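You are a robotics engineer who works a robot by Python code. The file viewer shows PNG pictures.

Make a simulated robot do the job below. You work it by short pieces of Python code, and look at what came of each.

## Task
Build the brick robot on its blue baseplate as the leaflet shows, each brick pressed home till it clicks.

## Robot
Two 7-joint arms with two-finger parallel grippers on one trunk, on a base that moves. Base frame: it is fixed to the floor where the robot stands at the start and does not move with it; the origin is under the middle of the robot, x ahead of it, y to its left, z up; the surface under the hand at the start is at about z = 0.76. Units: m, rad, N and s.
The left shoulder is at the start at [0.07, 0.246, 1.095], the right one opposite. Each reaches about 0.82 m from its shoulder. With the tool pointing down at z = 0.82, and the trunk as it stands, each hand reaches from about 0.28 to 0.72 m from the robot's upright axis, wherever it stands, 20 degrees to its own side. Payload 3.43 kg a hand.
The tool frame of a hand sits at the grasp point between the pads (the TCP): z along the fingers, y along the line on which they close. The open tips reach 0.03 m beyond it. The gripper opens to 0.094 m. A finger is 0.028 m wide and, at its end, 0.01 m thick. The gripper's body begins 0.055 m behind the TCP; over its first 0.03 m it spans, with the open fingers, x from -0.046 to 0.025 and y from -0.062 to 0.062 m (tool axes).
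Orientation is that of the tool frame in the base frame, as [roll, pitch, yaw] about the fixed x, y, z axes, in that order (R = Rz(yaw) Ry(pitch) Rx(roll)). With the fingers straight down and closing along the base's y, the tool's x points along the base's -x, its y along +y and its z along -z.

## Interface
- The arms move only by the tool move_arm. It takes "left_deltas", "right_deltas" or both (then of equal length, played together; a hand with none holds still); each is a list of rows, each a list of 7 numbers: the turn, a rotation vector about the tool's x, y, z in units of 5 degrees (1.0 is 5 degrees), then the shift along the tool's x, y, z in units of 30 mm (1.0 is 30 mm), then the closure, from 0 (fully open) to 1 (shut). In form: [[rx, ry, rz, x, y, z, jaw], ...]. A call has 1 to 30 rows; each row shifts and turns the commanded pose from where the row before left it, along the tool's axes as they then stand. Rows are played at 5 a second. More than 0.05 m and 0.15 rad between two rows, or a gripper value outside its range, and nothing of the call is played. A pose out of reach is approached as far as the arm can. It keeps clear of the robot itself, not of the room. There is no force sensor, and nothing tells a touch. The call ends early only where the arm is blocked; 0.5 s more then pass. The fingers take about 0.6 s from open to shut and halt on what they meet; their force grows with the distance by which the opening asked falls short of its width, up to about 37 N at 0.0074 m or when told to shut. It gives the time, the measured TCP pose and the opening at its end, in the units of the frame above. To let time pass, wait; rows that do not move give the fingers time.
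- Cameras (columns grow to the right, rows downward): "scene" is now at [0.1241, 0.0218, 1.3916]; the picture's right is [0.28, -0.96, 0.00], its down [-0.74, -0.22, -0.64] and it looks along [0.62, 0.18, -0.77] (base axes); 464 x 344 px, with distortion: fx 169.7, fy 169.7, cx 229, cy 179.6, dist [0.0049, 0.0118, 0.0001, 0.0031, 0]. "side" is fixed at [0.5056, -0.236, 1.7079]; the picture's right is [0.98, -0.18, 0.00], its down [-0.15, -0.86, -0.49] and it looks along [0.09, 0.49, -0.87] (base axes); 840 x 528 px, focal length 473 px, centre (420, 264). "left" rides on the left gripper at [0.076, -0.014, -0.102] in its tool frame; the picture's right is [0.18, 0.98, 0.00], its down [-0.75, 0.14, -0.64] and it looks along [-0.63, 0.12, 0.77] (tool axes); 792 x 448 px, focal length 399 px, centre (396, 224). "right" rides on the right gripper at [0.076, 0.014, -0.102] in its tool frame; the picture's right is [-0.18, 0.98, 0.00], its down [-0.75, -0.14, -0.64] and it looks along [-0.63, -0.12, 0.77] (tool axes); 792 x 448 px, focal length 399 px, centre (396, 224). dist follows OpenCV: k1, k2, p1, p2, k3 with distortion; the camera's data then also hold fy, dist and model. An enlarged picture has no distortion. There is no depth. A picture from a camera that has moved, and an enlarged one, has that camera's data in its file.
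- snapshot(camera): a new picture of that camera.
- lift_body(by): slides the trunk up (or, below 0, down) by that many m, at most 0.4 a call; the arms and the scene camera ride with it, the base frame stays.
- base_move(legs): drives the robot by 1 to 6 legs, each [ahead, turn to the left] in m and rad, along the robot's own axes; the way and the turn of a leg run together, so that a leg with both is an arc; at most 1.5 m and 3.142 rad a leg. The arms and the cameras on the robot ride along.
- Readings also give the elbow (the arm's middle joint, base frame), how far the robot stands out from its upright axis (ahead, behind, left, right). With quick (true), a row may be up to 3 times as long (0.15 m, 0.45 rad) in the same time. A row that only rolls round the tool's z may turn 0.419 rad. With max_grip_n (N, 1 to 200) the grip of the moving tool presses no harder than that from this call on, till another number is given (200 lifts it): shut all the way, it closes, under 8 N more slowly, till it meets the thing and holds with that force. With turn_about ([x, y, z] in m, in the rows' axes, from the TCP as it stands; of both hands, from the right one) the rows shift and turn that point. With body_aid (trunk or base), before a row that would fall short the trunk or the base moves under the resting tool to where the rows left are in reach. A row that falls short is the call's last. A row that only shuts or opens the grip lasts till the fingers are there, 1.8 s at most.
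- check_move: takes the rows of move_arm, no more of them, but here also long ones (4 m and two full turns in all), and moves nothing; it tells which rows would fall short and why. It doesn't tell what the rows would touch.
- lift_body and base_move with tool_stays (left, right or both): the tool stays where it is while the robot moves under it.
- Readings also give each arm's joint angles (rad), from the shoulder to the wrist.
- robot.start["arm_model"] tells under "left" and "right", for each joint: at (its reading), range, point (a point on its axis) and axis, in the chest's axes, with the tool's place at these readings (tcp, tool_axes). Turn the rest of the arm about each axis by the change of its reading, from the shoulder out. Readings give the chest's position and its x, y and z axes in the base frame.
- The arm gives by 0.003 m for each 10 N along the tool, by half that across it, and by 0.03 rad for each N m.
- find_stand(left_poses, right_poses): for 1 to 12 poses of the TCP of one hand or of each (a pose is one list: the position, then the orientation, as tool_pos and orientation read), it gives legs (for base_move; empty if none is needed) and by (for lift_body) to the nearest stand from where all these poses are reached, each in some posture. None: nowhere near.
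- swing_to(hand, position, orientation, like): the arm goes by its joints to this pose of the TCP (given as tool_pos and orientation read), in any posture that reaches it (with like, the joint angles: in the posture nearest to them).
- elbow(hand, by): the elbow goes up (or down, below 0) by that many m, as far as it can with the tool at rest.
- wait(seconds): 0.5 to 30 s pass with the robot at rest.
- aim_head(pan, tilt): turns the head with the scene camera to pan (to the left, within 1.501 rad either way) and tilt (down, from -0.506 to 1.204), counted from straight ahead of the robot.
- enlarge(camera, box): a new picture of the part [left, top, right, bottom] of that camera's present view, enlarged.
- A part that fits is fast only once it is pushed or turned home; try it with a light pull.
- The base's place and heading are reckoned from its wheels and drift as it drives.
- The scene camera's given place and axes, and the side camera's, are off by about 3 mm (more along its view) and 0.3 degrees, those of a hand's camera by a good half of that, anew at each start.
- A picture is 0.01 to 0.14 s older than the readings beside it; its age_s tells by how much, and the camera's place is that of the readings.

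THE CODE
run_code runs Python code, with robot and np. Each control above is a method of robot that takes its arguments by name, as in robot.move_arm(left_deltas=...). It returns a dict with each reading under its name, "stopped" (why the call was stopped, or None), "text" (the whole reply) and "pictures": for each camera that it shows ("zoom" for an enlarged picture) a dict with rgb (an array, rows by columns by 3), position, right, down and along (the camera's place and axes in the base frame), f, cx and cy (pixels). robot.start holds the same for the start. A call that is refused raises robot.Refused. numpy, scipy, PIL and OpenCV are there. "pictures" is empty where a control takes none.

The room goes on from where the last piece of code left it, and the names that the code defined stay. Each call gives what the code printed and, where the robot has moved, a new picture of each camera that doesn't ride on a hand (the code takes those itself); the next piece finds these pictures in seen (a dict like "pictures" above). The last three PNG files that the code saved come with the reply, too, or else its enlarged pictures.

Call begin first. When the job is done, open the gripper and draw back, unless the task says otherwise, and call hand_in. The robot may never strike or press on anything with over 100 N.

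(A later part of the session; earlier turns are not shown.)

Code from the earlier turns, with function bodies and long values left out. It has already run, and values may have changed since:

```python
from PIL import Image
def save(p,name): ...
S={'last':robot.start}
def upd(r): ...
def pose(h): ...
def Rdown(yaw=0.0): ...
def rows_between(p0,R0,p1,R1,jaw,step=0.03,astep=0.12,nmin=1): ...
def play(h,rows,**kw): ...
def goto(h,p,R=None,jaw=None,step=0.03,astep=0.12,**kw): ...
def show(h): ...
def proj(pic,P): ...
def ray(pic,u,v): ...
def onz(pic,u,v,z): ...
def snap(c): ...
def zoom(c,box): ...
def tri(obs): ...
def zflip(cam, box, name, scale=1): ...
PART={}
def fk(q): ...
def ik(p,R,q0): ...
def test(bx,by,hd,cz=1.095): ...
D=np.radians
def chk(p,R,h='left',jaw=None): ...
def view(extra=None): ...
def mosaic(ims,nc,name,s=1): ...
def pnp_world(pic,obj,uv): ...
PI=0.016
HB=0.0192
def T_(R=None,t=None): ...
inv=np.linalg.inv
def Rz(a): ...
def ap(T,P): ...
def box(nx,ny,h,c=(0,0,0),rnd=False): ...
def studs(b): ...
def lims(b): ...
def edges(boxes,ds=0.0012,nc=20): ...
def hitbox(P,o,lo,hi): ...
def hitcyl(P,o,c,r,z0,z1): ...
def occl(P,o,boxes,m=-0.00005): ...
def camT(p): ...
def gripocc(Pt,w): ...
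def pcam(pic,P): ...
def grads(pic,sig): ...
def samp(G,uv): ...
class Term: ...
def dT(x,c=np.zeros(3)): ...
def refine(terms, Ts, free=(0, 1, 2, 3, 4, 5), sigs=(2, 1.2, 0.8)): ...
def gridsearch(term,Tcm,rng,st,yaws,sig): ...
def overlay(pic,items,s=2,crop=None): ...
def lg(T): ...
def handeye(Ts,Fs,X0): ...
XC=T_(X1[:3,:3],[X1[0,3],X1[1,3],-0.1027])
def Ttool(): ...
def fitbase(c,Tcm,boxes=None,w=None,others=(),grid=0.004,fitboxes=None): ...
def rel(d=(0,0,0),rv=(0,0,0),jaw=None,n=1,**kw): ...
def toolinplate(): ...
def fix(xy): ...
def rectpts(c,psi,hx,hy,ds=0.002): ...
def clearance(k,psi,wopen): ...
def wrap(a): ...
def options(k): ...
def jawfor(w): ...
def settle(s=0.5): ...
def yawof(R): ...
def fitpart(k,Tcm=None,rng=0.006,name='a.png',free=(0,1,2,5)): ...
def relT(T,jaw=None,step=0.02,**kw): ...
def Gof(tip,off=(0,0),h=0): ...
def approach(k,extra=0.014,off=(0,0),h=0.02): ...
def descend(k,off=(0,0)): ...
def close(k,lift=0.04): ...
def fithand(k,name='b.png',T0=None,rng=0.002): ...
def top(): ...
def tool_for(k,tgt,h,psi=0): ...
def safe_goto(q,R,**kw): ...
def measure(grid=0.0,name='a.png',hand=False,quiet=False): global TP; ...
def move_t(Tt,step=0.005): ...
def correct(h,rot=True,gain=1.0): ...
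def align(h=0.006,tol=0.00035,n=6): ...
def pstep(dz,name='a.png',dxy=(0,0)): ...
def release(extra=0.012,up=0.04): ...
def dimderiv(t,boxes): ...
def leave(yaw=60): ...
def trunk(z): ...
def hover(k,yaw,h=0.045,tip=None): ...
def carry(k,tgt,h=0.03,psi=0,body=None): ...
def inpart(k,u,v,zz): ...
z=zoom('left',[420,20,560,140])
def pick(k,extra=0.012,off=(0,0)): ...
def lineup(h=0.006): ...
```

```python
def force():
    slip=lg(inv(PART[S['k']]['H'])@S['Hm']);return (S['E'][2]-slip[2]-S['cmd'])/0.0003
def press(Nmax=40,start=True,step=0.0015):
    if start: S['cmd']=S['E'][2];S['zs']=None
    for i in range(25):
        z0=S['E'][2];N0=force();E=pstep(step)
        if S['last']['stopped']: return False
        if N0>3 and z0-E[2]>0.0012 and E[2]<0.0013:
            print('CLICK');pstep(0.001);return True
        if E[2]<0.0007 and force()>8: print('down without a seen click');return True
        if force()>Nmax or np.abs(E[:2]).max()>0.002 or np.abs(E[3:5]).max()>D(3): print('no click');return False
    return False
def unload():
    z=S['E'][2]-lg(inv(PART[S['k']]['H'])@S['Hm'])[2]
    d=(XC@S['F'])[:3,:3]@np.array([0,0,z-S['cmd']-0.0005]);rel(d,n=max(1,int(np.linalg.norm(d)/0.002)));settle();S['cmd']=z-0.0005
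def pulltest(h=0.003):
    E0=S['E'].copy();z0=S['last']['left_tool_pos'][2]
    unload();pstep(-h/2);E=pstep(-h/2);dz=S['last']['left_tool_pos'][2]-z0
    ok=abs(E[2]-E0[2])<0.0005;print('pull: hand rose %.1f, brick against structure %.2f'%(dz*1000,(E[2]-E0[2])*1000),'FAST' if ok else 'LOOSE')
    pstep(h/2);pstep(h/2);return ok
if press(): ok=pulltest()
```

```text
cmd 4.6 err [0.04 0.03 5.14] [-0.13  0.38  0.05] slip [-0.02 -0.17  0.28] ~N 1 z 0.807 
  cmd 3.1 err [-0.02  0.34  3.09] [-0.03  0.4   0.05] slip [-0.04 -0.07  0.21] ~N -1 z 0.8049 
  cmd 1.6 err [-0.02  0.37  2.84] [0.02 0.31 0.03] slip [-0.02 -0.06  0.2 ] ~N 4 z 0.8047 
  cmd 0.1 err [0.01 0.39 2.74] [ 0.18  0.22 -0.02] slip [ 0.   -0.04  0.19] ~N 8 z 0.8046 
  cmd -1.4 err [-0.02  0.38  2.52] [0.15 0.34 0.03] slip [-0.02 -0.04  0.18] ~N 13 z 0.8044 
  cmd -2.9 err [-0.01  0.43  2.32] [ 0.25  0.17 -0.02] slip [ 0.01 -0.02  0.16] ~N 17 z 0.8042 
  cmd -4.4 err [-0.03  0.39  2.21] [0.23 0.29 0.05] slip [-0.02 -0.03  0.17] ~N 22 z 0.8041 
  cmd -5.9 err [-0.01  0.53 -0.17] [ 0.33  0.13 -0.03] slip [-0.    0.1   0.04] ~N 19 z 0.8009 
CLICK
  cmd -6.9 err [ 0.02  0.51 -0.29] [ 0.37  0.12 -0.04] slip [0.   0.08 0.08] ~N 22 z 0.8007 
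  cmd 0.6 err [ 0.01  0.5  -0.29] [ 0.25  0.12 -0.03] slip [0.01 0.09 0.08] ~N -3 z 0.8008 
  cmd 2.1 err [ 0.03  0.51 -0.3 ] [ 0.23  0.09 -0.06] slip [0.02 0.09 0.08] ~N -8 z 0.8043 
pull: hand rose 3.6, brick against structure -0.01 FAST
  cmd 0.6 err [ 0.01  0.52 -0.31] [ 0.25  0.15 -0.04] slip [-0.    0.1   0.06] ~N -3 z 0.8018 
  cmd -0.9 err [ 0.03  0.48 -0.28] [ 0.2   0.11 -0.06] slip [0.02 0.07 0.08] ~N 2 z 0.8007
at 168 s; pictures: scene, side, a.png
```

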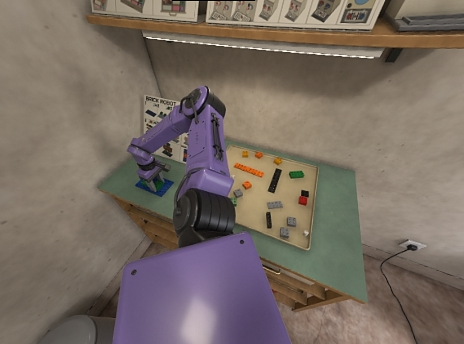

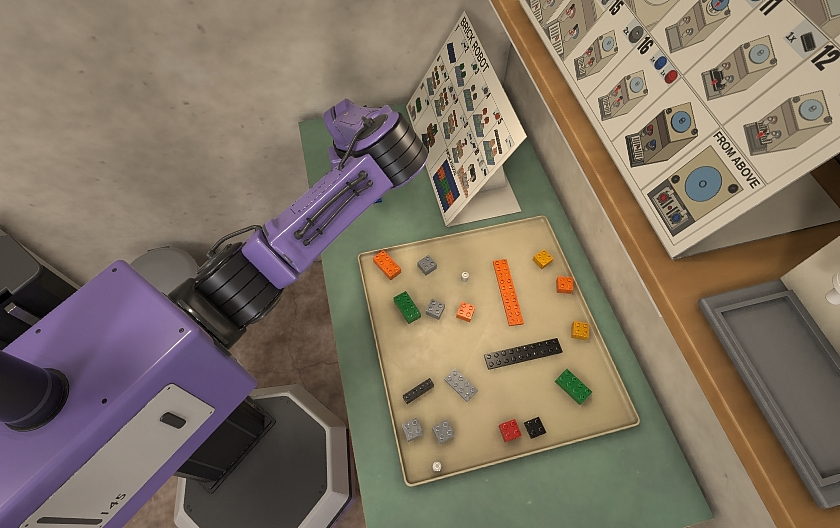

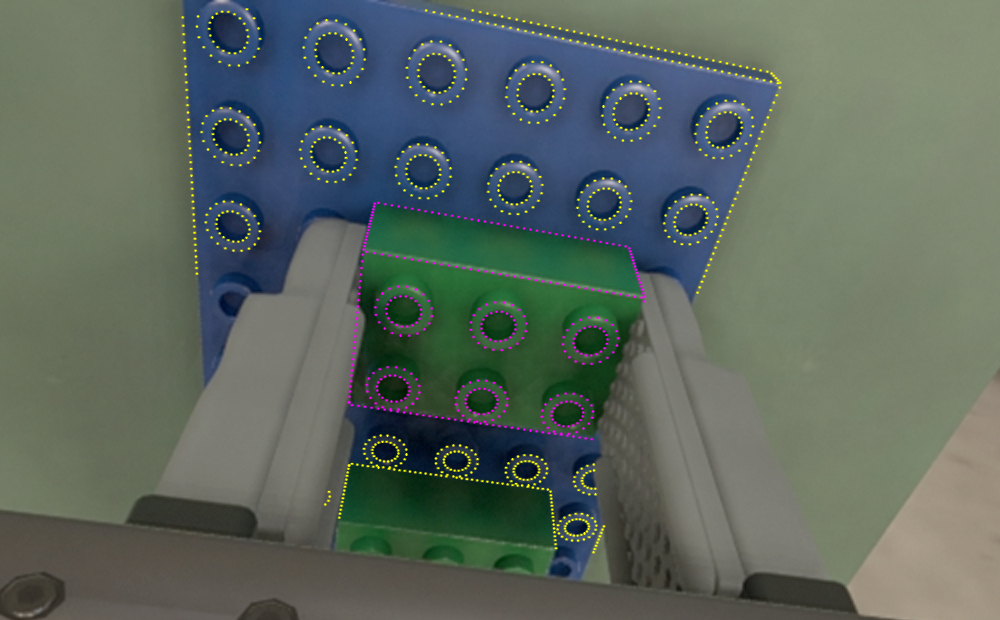

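```python
release()
BIAS=np.array([0,0.00035,-0.0002])
_measure=measure
def measure(grid=0.0,name='a.png',hand=False,quiet=False):
    t0=S['tgt'];S['tgt']=T_(None,BIAS)@t0
    try: return _measure(grid,name,hand,quiet)
    finally: S['tgt']=t0
def correct(h,rot=True,gain=1.0):
    p=PART[S['k']];want=S['F']@T_(None,BIAS)@S['tgt']@T_(None,[0,0,h]);H=p['H']
    if not rot: want=T_(H[:3,:3],H[:3,3]+gain*(want[:3,3]-H[:3,3]))
    move_t(XC@want@inv(H)@inv(XC))
leave(90);hover('gyA',115);fitpart('gyA');pick('gyA')
```

```text
left [0.4757 0.5356 0.8421] [ 3.13   0.01  -1.506] 0.06 [2.445, 1.054, -1.845, 1.717, 1.52, -1.189, 0.052] t 171.5
left [0.617  0.2829 0.844 ] [ 3.138e+00  1.000e-03 -1.142e+00] 0.0747 [2.103, 0.281, -1.248, 2.129, 1.609, -1.082, 0.869] t 180.1
fit gyA 325 0.28 world [0.6123 0.2879 0.7638] 27.6 in tool [-6.4  1.9 80.2]
fit gyA 326 0.3 world [0.613  0.2871 0.7632] 27.6 in tool [-0.6  0.2 57.1]
fit gyA 325 0.31 world [0.6127 0.2877 0.7638] 27.6 in tool [ 0.1 -0.6 37. ]
left [0.6119 0.2873 0.8007] [-3.134e+00 -1.000e-03 -1.085e+00] 0.0302 [2.037, 0.37, -1.148, 2.103, 1.712, -0.995, 0.805] t 184.8
left [0.6118 0.2873 0.8406] [-3.134e+00 -1.000e-03 -1.085e+00] 0.0302 [2.094, 0.293, -1.25, 2.143, 1.639, -1.075, 0.881] t 186.7
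hand gyA 298 0.31 pos mm [ 0.29  0.38 36.87] rot deg [-0.15  0.53  0.14]
at 187 s; pictures: scene, side, a.png, b.png
```

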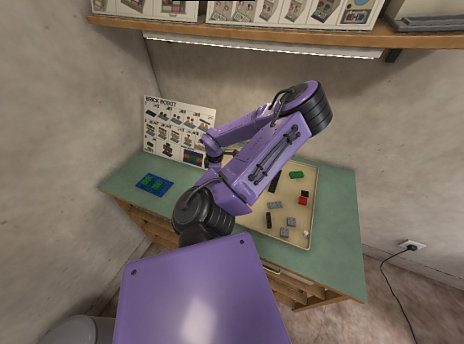

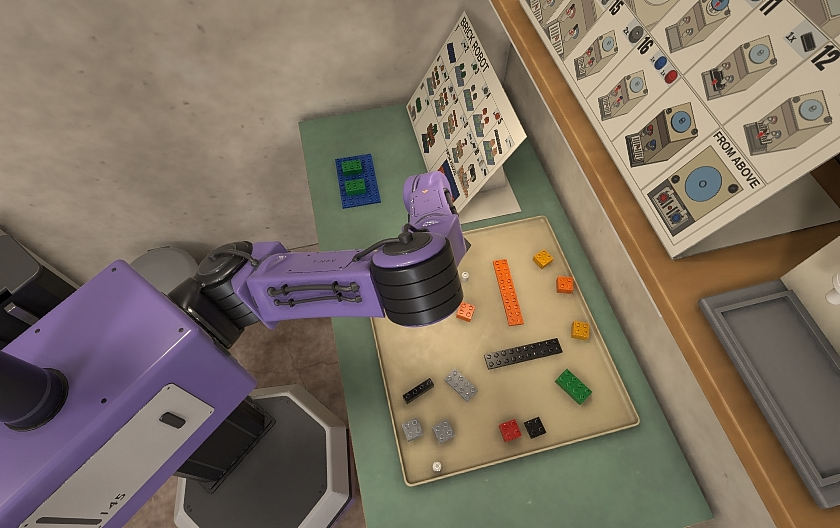

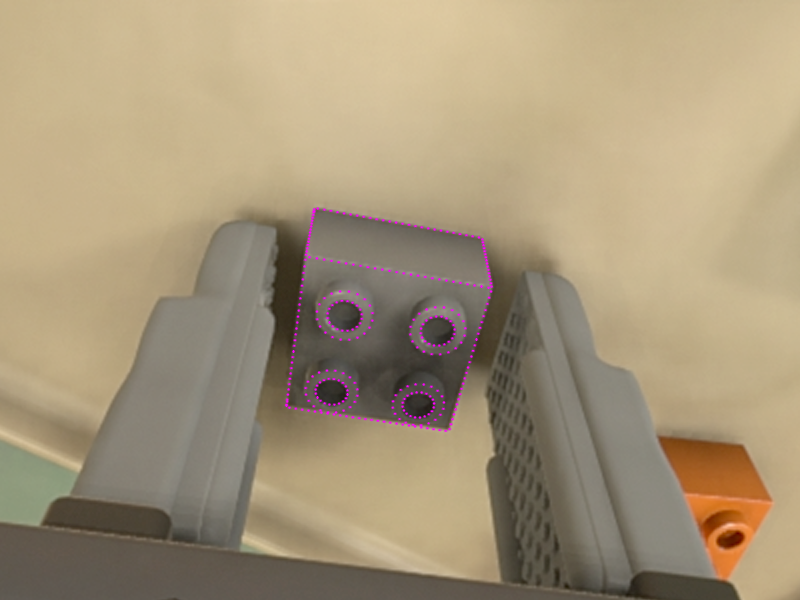

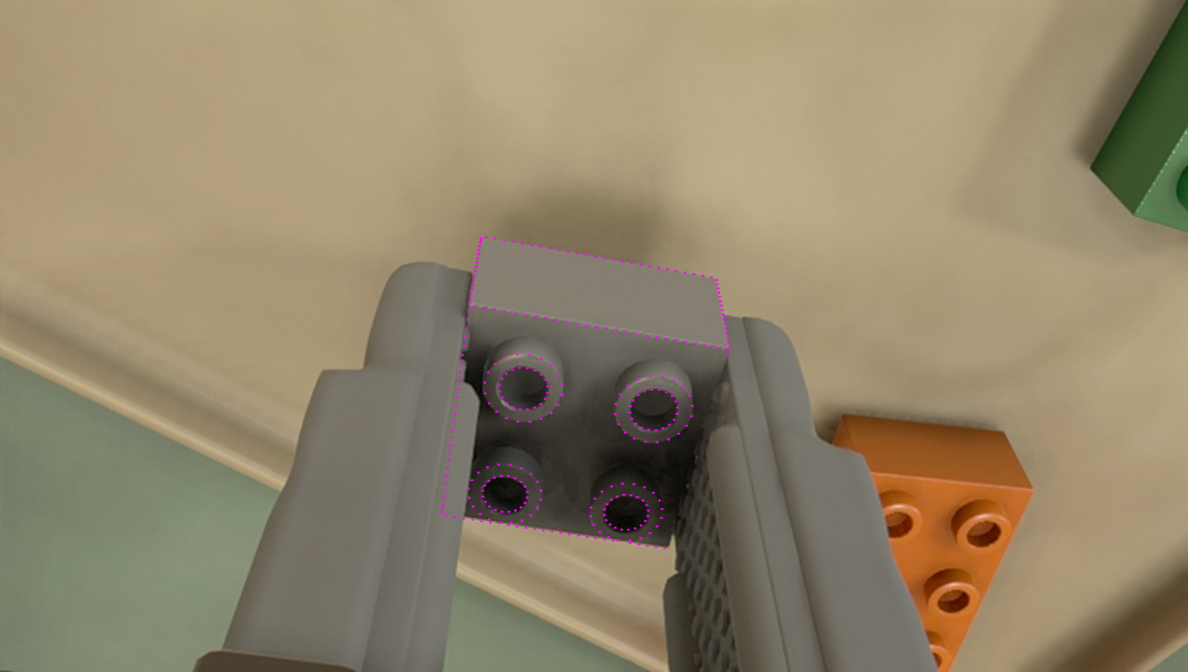

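```python
def gripocc(Pt,w):
    o=XC[:3,3];h=hitbox(Pt,o,np.array([-0.05,-0.07,-0.09]),np.array([0.0265,0.07,-0.0535]))
    for s in(1,-1):
        for ins,th,xw,z0,z1 in((0.0003,0.0115,0.0148,0.0,0.031),(0.0003,0.021,0.016,-0.06,0.008),(0.0025,0.005,0.016,-0.06,0.012)):
            y=sorted([s*(w/2-ins),s*(w/2+th)])
            h|=hitbox(Pt,o,np.array([-xw,y[0],z0]),np.array([xw,y[1],z1]))
    return h
fithand('gyA',T0=PART['gyA']['H'],name=None)
carry('gyA',(0,0.032,HB));lineup()
```

```text
hand gyA 269 0.33 pos mm [ 0.24  0.43 36.9 ] rot deg [-0.24  0.47  0.08]
left [0.477  0.6012 0.8542] [-3.131  0.009 -1.51 ] 0.0302 [2.367, 1.267, -1.937, 1.422, 1.702, -1.429, 0.171] t 193.9
  err mm [-0.26  2.57 31.03] deg [-1.05 -0.34  0.76] | n 1001 0.31 plate [0.4788 0.5674 0.7666] 2.6 
  err mm [ 0.6  -1.05 11.63] deg [ 0.92  0.04 -0.18] | n 942 0.31 plate [0.4792 0.5662 0.7655] 2.7 
  err mm [-0.47  0.01  6.32] deg [ 0.42 -0.1  -0.17] | n 928 0.3 plate [0.4794 0.567  0.7662] 2.7 
  err mm [0.65 0.46 6.02] deg [-0.51  0.32  0.38] | n 935 0.3 plate [0.4802 0.5663 0.7656] 2.7 
  err mm [-0.25  0.15  5.85] deg [ 0.08  0.08 -0.12] | n 926 0.3 plate [0.4797 0.5668 0.7666] 2.7 
aligned True
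at 199 s; pictures: scene, side, a.png
```

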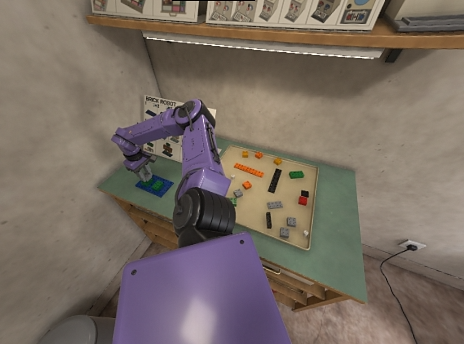

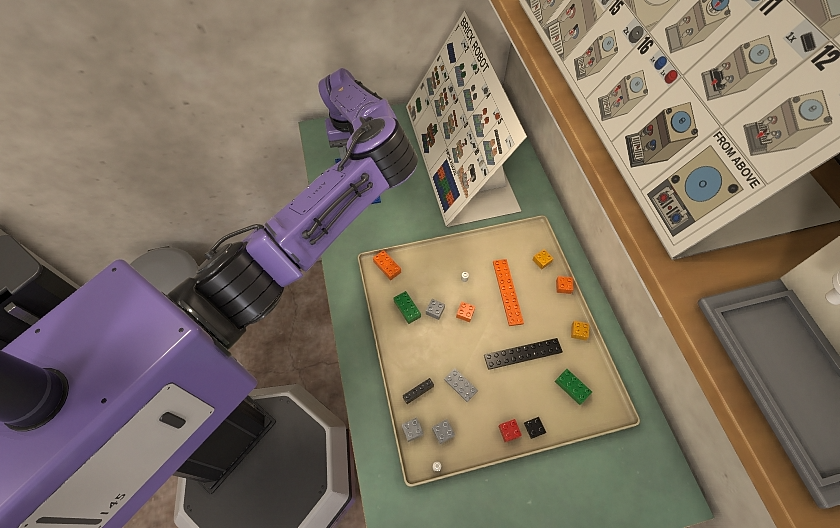

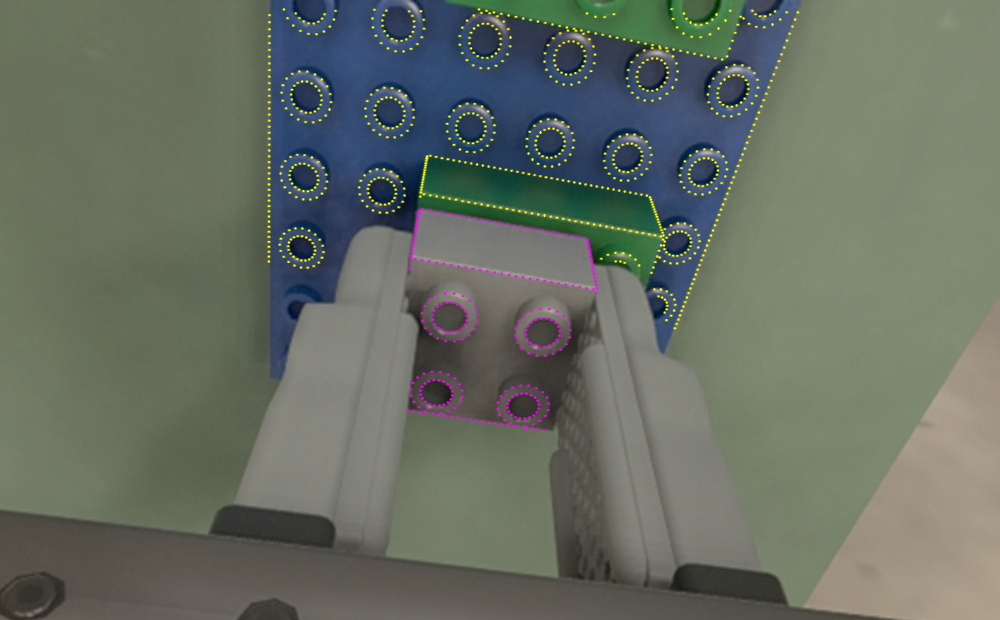

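```python
if press(): ok=pulltest()
```

```text
cmd 4.4 err [-0.02 -0.02  4.16] [ 0.24 -0.23 -0.32] slip [ 0.11 -0.18  0.14] ~N -1 z 0.8265 
  cmd 2.9 err [ 0.29 -0.29  3.23] [-0.28 -0.16 -0.35] slip [ 0.11 -0.15  0.12] ~N 1 z 0.8245 
  cmd 1.4 err [ 0.29 -0.24  2.95] [-0.19 -0.14 -0.28] slip [ 0.1  -0.09  0.05] ~N 5 z 0.8243 
  cmd -0.1 err [ 0.22 -0.24  2.81] [-0.05 -0.1  -0.25] slip [ 0.05 -0.08  0.04] ~N 10 z 0.8241 
  cmd -1.6 err [ 0.19 -0.13  2.34] [-0.08 -0.05 -0.16] slip [ 0.04 -0.01 -0.03] ~N 13 z 0.8235 
  cmd -3.1 err [ 0.39 -0.72  0.65] [-0.96 -0.25 -0.38] slip [ 0.21 -0.62  0.37] ~N 11 z 0.8222 
CLICK
  cmd -4.1 err [ 0.3 -0.6  0.2] [-0.64 -0.34 -0.37] slip [ 0.15 -0.44  0.22] ~N 14 z 0.8217 
  cmd 1.0 err [ 0.33 -0.64  0.26] [-0.79 -0.37 -0.43] slip [ 0.19 -0.5   0.34] ~N -4 z 0.8224 
  cmd 2.5 err [ 0.31 -0.61  0.2 ] [-0.76 -0.38 -0.39] slip [ 0.16 -0.47  0.28] ~N -9 z 0.8239 
pull: hand rose 2.2, brick against structure -0.00 FAST
  cmd 1.0 err [ 0.34 -0.61  0.23] [-0.79 -0.4  -0.46] slip [ 0.19 -0.47  0.31] ~N -4 z 0.8224 
  cmd -0.5 err [ 0.39 -0.64  0.29] [-0.84 -0.5  -0.5 ] slip [ 0.24 -0.51  0.37] ~N 1 z 0.8214
at 212 s; pictures: scene, side, a.png
```

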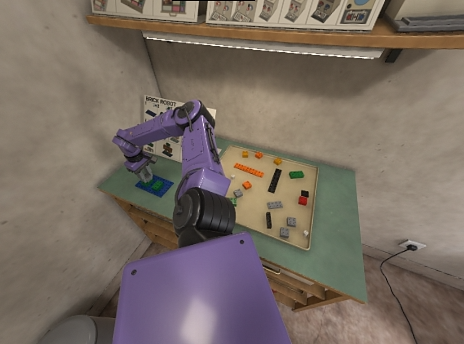

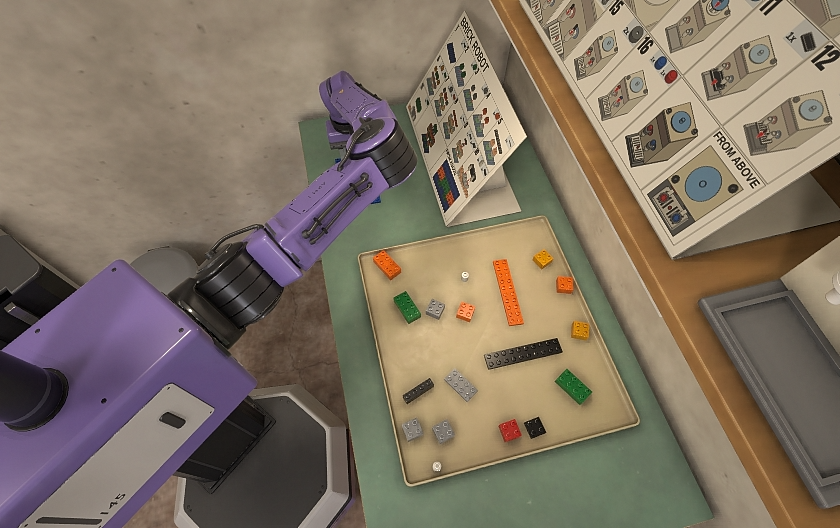

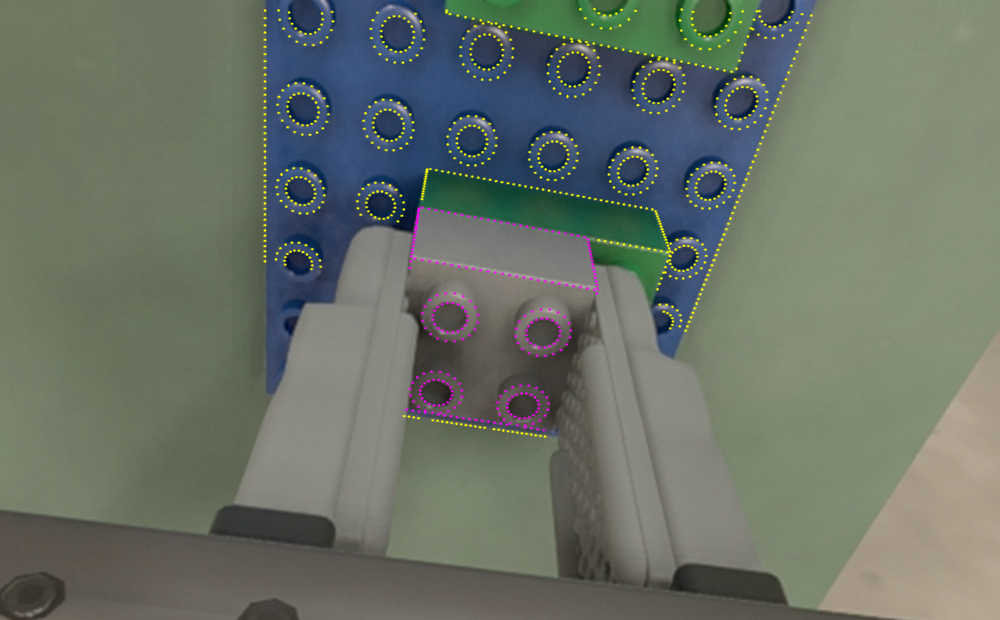

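```python
def fetch(k,yaw,tgt,extra=0.012,off=(0,0),tip=None,body=None,lyaw=None):
    leave(lyaw if lyaw is not None else (yaw+93)/2)
    if body: trunk(body)
    hover(k,yaw,tip=tip);xy=PART[k]['xy'].copy();fitpart(k,name=None)
    assert np.linalg.norm(PART[k]['xy']-xy)<0.006,'part not where expected'
    approach(k,extra,off);descend(k,off);Image.fromarray(S['ov']).save('p.png');close(k)
    assert abs(S['last']['left_grip_width']-PART[k]['box'][0]['nx']*PI+0.0015)<0.002,'grip width'
    fithand(k,name=None)
    carry(k,tgt,body=1.10);return lineup()
release();fetch('gyD',18,(0,-0.032,HB))
```

```text
left [0.4767 0.5992 0.862 ] [-3.132  0.013 -1.527] 0.0441 [2.363, 1.244, -1.946, 1.443, 1.702, -1.438, 0.157] t 215.2
left [ 0.5763 -0.0732  0.8452] [ 3.140e+00  2.000e-03 -2.824e+00] 0.0746 [2.538, -0.215, -0.29, 2.215, 0.904, -0.578, 0.464] t 226.4
fit gyD 324 0.29 world [ 0.5845 -0.0739  0.7646] -71.8 in tool [-7.4 -3.4 80.6]
fit gyD 326 0.25 world [ 0.5845 -0.0737  0.7642] -71.8 in tool [-0.1  0.1 56.5]
fit gyD 327 0.27 world [ 0.584  -0.0731  0.7643] -71.8 in tool [ 0.1  0.7 37.7]
left [ 0.5842 -0.0737  0.802 ] [-3.136e+00  1.000e-03 -2.824e+00] 0.0303 [2.4, -0.124, -0.269, 2.149, 0.904, -0.45, 0.377] t 231.0
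left [ 0.5828 -0.0743  0.8421] [-3.136e+00  1.000e-03 -2.824e+00] 0.0303 [2.519, -0.19, -0.295, 2.187, 0.885, -0.571, 0.464] t 232.9
hand gyD 271 0.3 pos mm [-0.48  0.45 38.42] rot deg [-0.34  0.2  -0.11]
left [0.4811 0.5351 0.8541] [-3.128  0.005 -1.53 ] 0.0303 [2.656, 0.993, -1.96, 1.721, 1.382, -1.121, 0.052] t 241.7
  err mm [ 2.07  1.3  31.13] deg [-0.39 -0.43 -0.26] | n 1355 0.3 plate [0.4776 0.5664 0.7658] 2.7 
  err mm [-0.31 -0.09 11.47] deg [ 0.29  0.23 -0.29] | n 1137 0.31 plate [0.4786 0.5665 0.7655] 2.7 
  err mm [0.75 0.14 6.62] deg [0.84 0.41 0.23] | n 1081 0.31 plate [0.4793 0.5661 0.766 ] 2.7 
  err mm [-0.04 -0.29  5.9 ] deg [-0.06 -0.46  0.2 ] | n 1055 0.3 plate [0.4771 0.5676 0.7649] 2.7 
aligned True
at 246 s; pictures: scene, side, p.png, a.png
```

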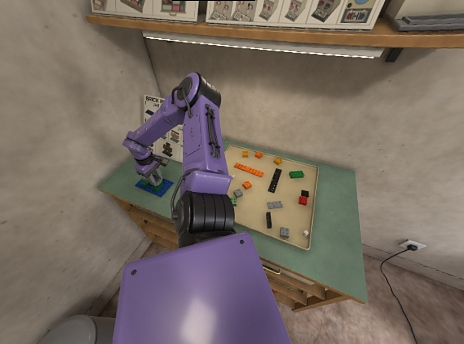

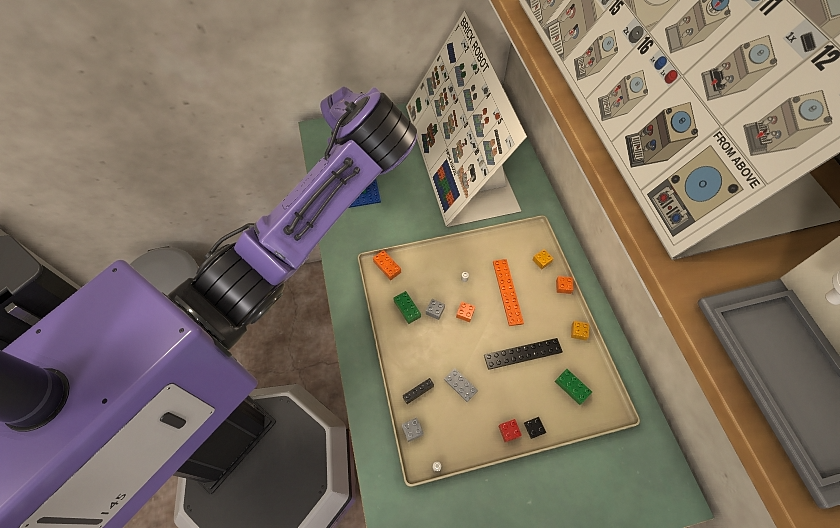

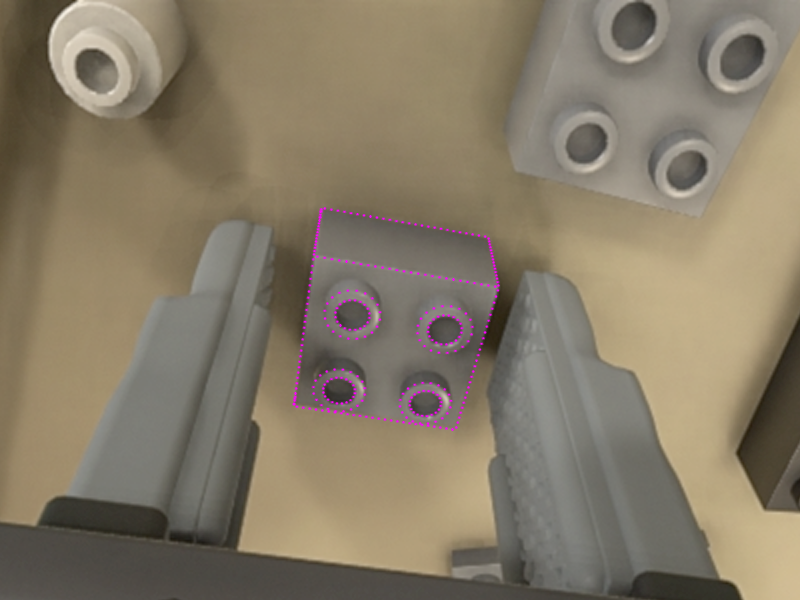

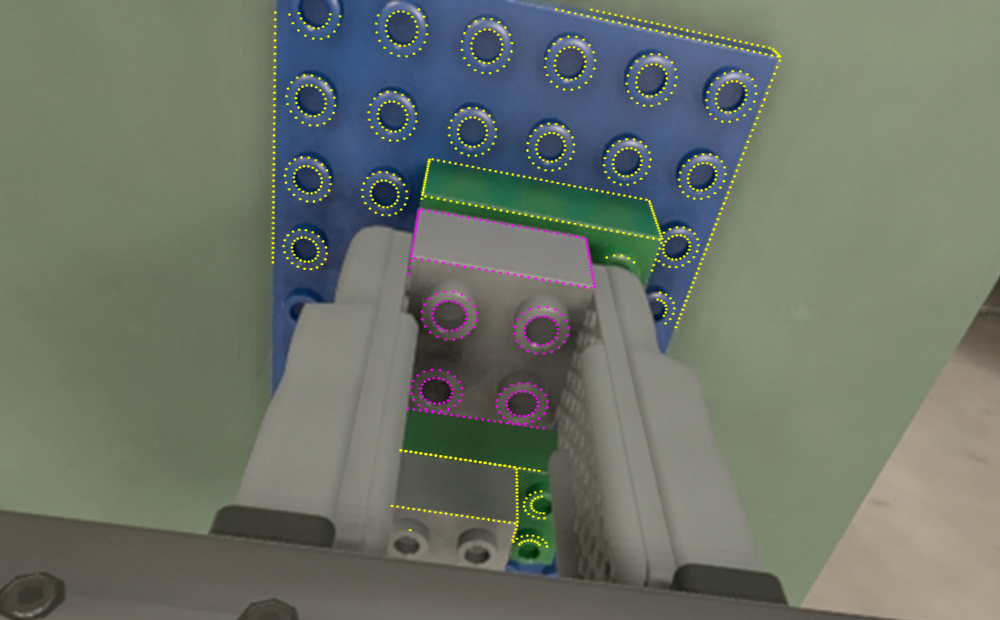

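```python
ok=press() and pulltest()
if ok:
    release();fetch('orB',60,(0,0.032,2*HB))
```

```text
cmd 4.4 err [ 0.22 -0.65  4.7 ] [-0.44 -0.84 -0.15] slip [ 0.19 -0.51  0.62] ~N -1 z 0.8276 
  cmd 2.9 err [ 0.17 -0.67  3.82] [-0.7  -0.79 -0.13] slip [ 0.16 -0.45  0.46] ~N 2 z 0.827 
  cmd 1.4 err [ 0.11 -0.59  3.47] [-0.66 -0.67 -0.05] slip [ 0.1  -0.4   0.44] ~N 5 z 0.8267 
  cmd -0.1 err [ 0.19 -0.61  3.34] [-0.6  -0.95 -0.23] slip [ 0.2  -0.41  0.45] ~N 10 z 0.8259 
  cmd -1.6 err [ 0.18 -0.58  3.2 ] [-0.55 -1.06 -0.25] slip [ 0.2  -0.4   0.47] ~N 14 z 0.8257 
  cmd -3.1 err [ 0.23 -0.25  0.97] [-0.28 -1.08 -0.19] slip [ 0.22 -0.13  0.38] ~N 12 z 0.8236 
CLICK
  cmd -4.1 err [ 0.24 -0.44  0.9 ] [-0.63 -1.03 -0.15] slip [ 0.19 -0.32  0.54] ~N 15 z 0.8233 
  cmd 1.4 err [ 0.29 -0.42  0.93] [-0.78 -0.86 -0.14] slip [ 0.21 -0.32  0.53] ~N -3 z 0.8239 
  cmd 2.9 err [ 0.27 -0.43  0.91] [-0.71 -0.92 -0.17] slip [ 0.21 -0.33  0.55] ~N -8 z 0.8262 
pull: hand rose 2.9, brick against structure 0.02 FAST
  cmd 1.4 err [ 0.29 -0.44  0.95] [-0.64 -0.96 -0.21] slip [ 0.23 -0.32  0.56] ~N -3 z 0.8248 
  cmd -0.1 err [ 0.21 -0.41  0.94] [-0.73 -0.72 -0.03] slip [ 0.12 -0.28  0.49] ~N 2 z 0.8228 
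left [0.4792 0.5335 0.8633] [-3.126 -0.007 -1.522] 0.0444 [2.669, 0.979, -1.986, 1.723, 1.374, -1.154, 0.075] t 260.9
left [0.6719 0.1575 0.8438] [ 3.139e+00  2.000e-03 -2.084e+00] 0.0744 [2.208, 0.061, -0.988, 2.07, 1.388, -0.927, 0.361] t 269.5
fit orB 338 0.3 world [0.6754 0.163  0.7642] -30.6 in tool [-6.4 -0.5 79.6]
fit orB 325 0.3 world [0.6756 0.1626 0.7635] -30.4 in tool [-0.5 -0.3 57.5]
fit orB 325 0.31 world [0.6758 0.1625 0.7636] -30.5 in tool [ 0.1 -0.7 36.7]
left [0.6755 0.1626 0.8004] [ 3.141  0.    -2.104] 0.0302 [2.117, 0.152, -0.92, 2.012, 1.463, -0.85, 0.25] t 274.2
left [0.6747 0.1611 0.8413] [ 3.141  0.    -2.104] 0.0302 [2.192, 0.079, -0.995, 2.054, 1.401, -0.934, 0.328] t 276.0
hand orB 269 0.35 pos mm [ 0.31  0.33 36.64] rot deg [ 0.11  0.36 -0.14]
left [0.4779 0.6011 0.8724] [-3.138  0.008 -1.523] 0.0302 [2.642, 1.192, -2.124, 1.428, 1.536, -1.375, 0.185] t 283.4
  err mm [-0.07  1.89 31.18] deg [-0.9  -0.43  0.31] | n 1097 0.31 plate [0.4791 0.5681 0.7658] 2.6 
  err mm [ 0.14 -0.89 12.39] deg [ 0.8   0.2  -0.16] | n 1021 0.3 plate [0.4787 0.5672 0.7651] 2.7 
  err mm [0.74 1.06 5.83] deg [-0.06  0.19 -0.13] | n 998 0.3 plate [0.4795 0.5672 0.766 ] 2.7 
  err mm [-0.34 -0.4   6.62] deg [-0.04  0.21 -0.14] | n 993 0.3 plate [0.4788 0.5675 0.7658] 2.7 
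  err mm [-0.24 -0.33  5.35] deg [-0.08  0.21 -0.13] | n 993 0.3 plate [0.4783 0.566  0.7662] 2.7 
aligned True
at 289 s; pictures: scene, side, p.png, a.png
```

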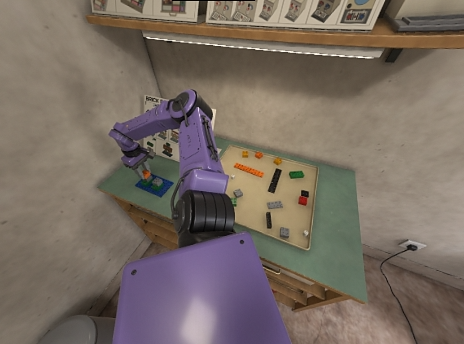

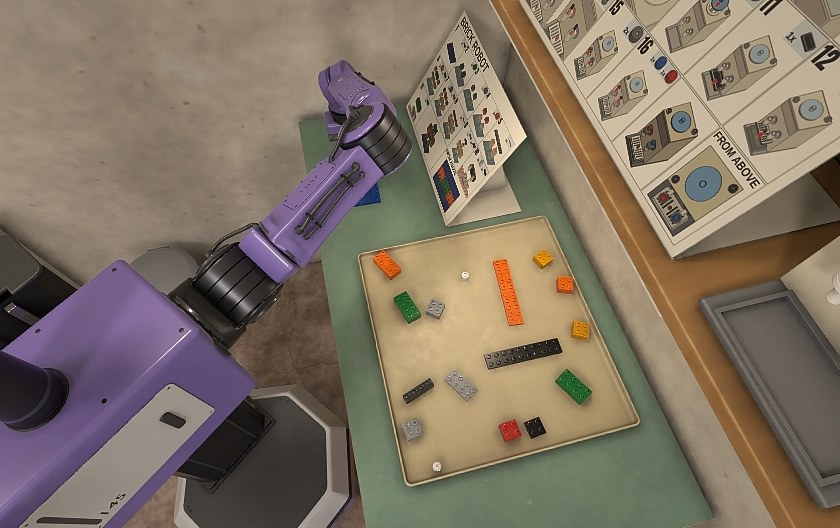

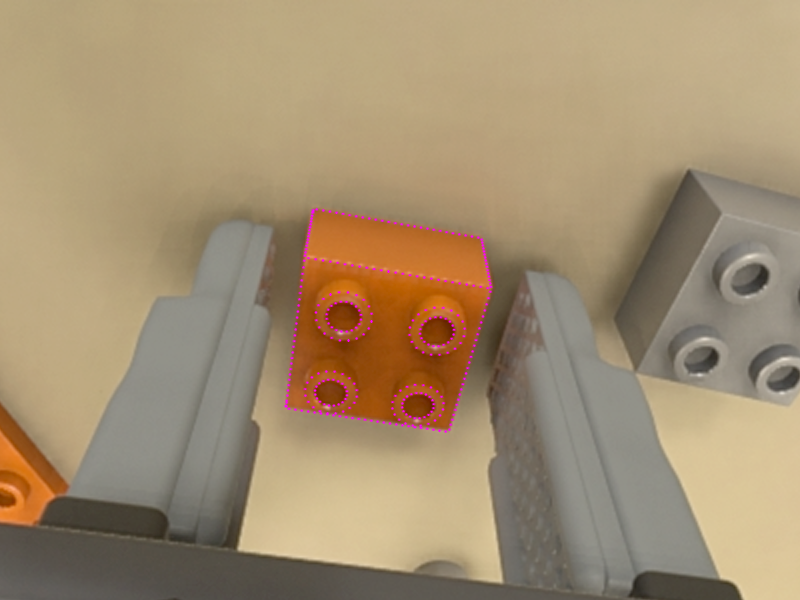

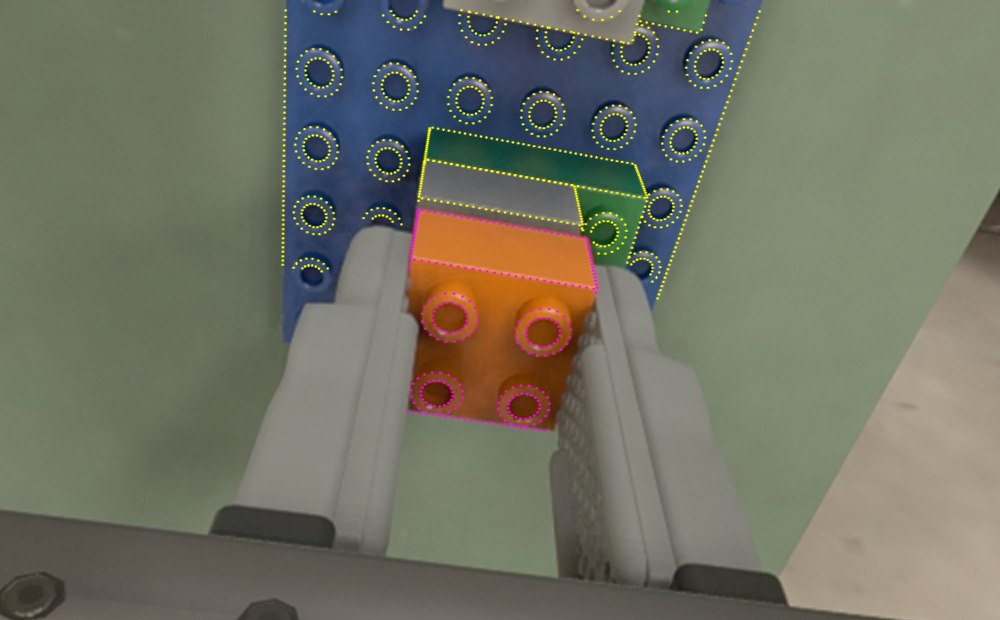

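```python
ok=press() and pulltest()
if ok:
    release();leave(40);trunk(1.03);hover('orA',-15.6);fitpart('orA');save(view(),'l.png')
```

```text
cmd 3.9 err [ 0.49 -0.29  4.32] [-0.32  0.05 -0.2 ] slip [ 0.06 -0.29  0.3 ] ~N 1 z 0.8443 
  cmd 2.4 err [ 0.23 -0.59  3.57] [-0.26  0.1  -0.05] slip [ 0.06 -0.28  0.29] ~N 3 z 0.8431 
  cmd 0.9 err [ 0.23 -0.64  3.41] [-0.26 -0.04 -0.13] slip [ 0.09 -0.32  0.33] ~N 7 z 0.8428 
  cmd -0.6 err [ 0.23 -0.58  3.23] [-0.23 -0.02 -0.1 ] slip [ 0.08 -0.28  0.29] ~N 12 z 0.8427 
  cmd -2.1 err [ 0.22 -0.56  3.04] [-0.19 -0.1  -0.14] slip [ 0.1  -0.28  0.29] ~N 16 z 0.8422 
  cmd -3.6 err [ 0.29 -0.48  2.59] [-0.01 -0.07 -0.1 ] slip [ 0.07 -0.19  0.21] ~N 20 z 0.8418 
  cmd -5.1 err [ 0.15  0.04 -0.28] [ 0.43  0.07 -0.02] slip [-0.04  0.29 -0.2 ] ~N 17 z 0.841 
CLICK
  cmd -6.1 err [ 0.13  0.07 -0.3 ] [ 0.5   0.08 -0.01] slip [-0.05  0.32 -0.21] ~N 20 z 0.841 
  cmd 0.9 err [ 0.13  0.04 -0.3 ] [0.36 0.12 0.04] slip [-0.05  0.29 -0.19] ~N -3 z 0.8415 
  cmd 2.4 err [ 0.16  0.06 -0.33] [0.34 0.11 0.02] slip [-0.04  0.31 -0.21] ~N -8 z 0.8448 
pull: hand rose 3.8, brick against structure -0.03 FAST
  cmd 0.9 err [ 0.1   0.08 -0.36] [0.33 0.2  0.08] slip [-0.09  0.32 -0.24] ~N -3 z 0.8409 
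  cmd -0.6 err [ 0.12  0.07 -0.34] [0.33 0.26 0.1 ] slip [-0.09  0.32 -0.24] ~N 2 z 0.8399 
left [0.4783 0.5996 0.8806] [ 3.138  0.008 -1.528] 0.0444 [2.608, 1.178, -2.115, 1.438, 1.545, -1.401, 0.188] t 304.5
trunk [0.0809, -0.0002, 1.0287] None
left [0.8987 0.191  0.8437] [ 3.140e+00 -1.000e-03  2.872e+00] 0.0742 [1.963, 0.579, -1.04, 0.838, 1.253, -1.55, -0.211] t 316.5
fit orA 326 0.32 world [0.9051 0.1906 0.7641] -104.7 in tool [-6.3  1.2 79.6]
at 317 s; pictures: scene, side, a.png, l.png
```

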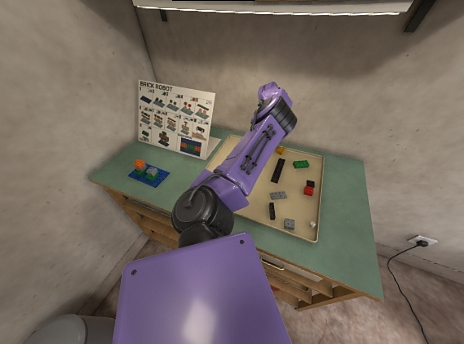

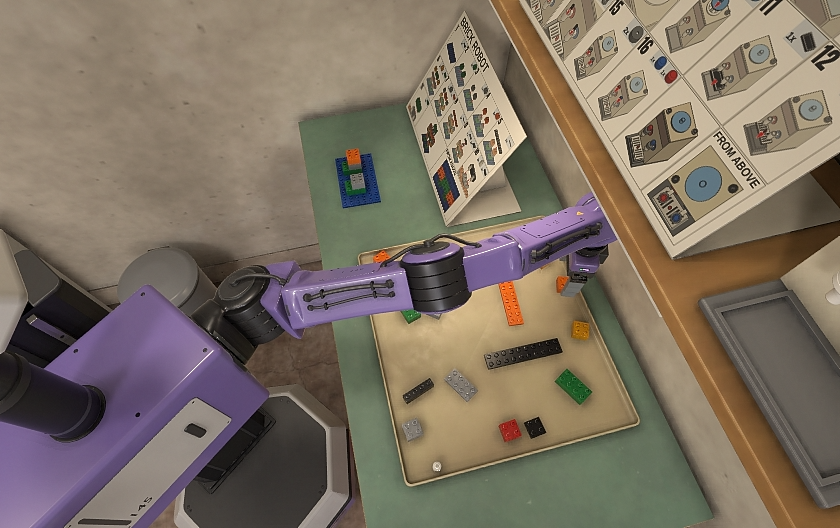

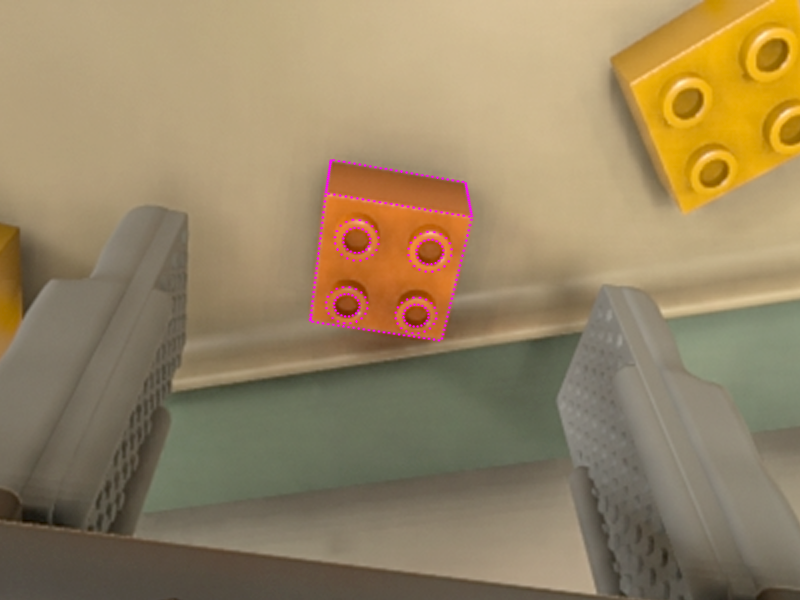

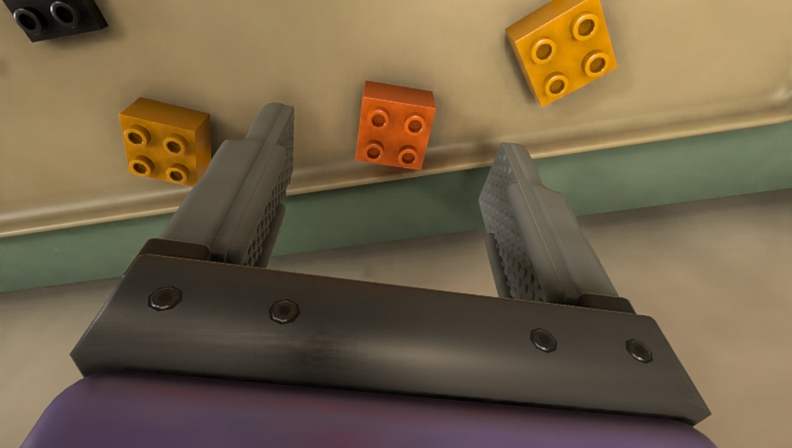

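```python
for zz in (0.0,0.007,0.012,0.018):
    print(zz,[np.round(inpart('orA',u,v,zz)[:2]*1000,1) for u,v in [(470,168),(300,194),(470,158),(470,144)]])
# rim height: side camera against hand camera
c=view();sd=snap('side')
z=zoom('left',[400,120,520,188]);save(z,'b.png')
```

```text
0.0 [array([-45.3,  22. ]), array([43.9, 54.5]), array([-43.5,  16.1]), array([-41.1,   8.1])]
0.007 [array([-43. ,  17.9]), array([42.8, 49.2]), array([-41.3,  12.2]), array([-39. ,   4.6])]
0.012 [array([-41.4,  15. ]), array([42. , 45.3]), array([-39.7,   9.5]), array([-37.5,   2. ])]
0.018 [array([-39.4,  11.5]), array([41. , 40.8]), array([-37.8,   6.2]), array([-35.7,  -1. ])]
at 317 s; pictures: b.png
```

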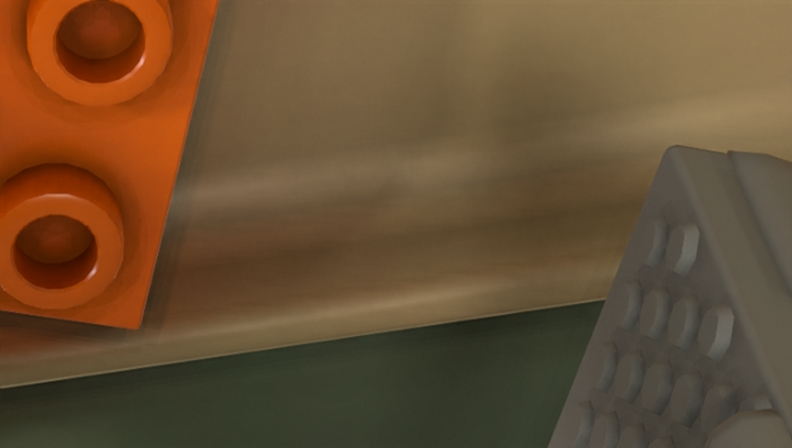

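```python
def finish_fetch(k,tgt,extra=0.012,off=(0,0),go=True):
    approach(k,extra,off);descend(k,off);Image.fromarray(S['ov']).save('p.png');close(k)
    assert abs(S['last']['left_grip_width']-PART[k]['box'][0]['nx']*PI+0.0015)<0.002,'grip width'
    fithand(k,name=None if go else 'b.png')
    if go: carry(k,tgt,body=1.10);return lineup()
finish_fetch('orA',(0,-0.032,2*HB),0.008,(0,-0.0045))
```

```text
fit orA 326 0.3 world [0.9055 0.1899 0.7642] -105.0 in tool [-5.7  0.2 57.9]
fit orA 322 0.3 world [0.9038 0.1901 0.7639] -104.7 in tool [-3.9  0.1 36.9]
left [0.9001 0.1913 0.8007] [-3.136  0.005  2.879] 0.0302 [1.869, 0.62, -0.969, 0.798, 1.253, -1.475, -0.23] t 321.1
left [0.9015 0.1921 0.84  ] [-3.136  0.005  2.879] 0.0302 [1.95, 0.597, -1.035, 0.806, 1.265, -1.557, -0.195] t 322.9
hand orA 246 0.31 pos mm [-3.57  0.19 36.59] rot deg [0.2  0.62 0.21]
trunk [0.0805, -0.0004, 1.1003] None
left [0.4795 0.5333 0.8704] [ 3.132  0.014 -1.523] 0.0302 [2.414, 1.005, -1.873, 1.738, 1.536, -1.262, 0.068] t 333.8
  err mm [-1.74  1.46 29.84] deg [ 0.02  0.29 -0.1 ] | n 1370 0.3 plate [0.479  0.5678 0.7659] 2.6 
  err mm [-0.89  0.18 11.73] deg [ 0.47 -0.26 -0.21] | n 1257 0.31 plate [0.4784 0.5672 0.766 ] 2.7 
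  err mm [ 0.36 -0.34  5.84] deg [-0.27  0.04  0.29] | n 1220 0.31 plate [0.4793 0.567  0.7674] 2.6 
  err mm [ 0.37 -0.33  5.87] deg [-0.25  0.05  0.3 ] | n 1224 0.31 plate [0.4793 0.5669 0.7675] 2.6 
  err mm [-0.82  0.23  5.91] deg [ 0.36 -0.21 -0.22] | n 1215 0.31 plate [0.4792 0.5689 0.7657] 2.8 
  err mm [0.24 0.63 5.59] deg [-0.24  0.05 -0.23] | n 1207 0.31 plate [0.4782 0.5674 0.7667] 2.7 
  err mm [ 0.53 -0.15  6.28] deg [-0.21 -0.02 -0.24] | n 1217 0.31 plate [0.4789 0.5679 0.7676] 2.7 
  err mm [-0.04  0.05  6.21] deg [-0.2   0.07 -0.2 ] | n 1213 0.31 plate [0.4789 0.5675 0.7655] 2.7 
aligned False
at 342 s; pictures: scene, side, p.png, a.png
```

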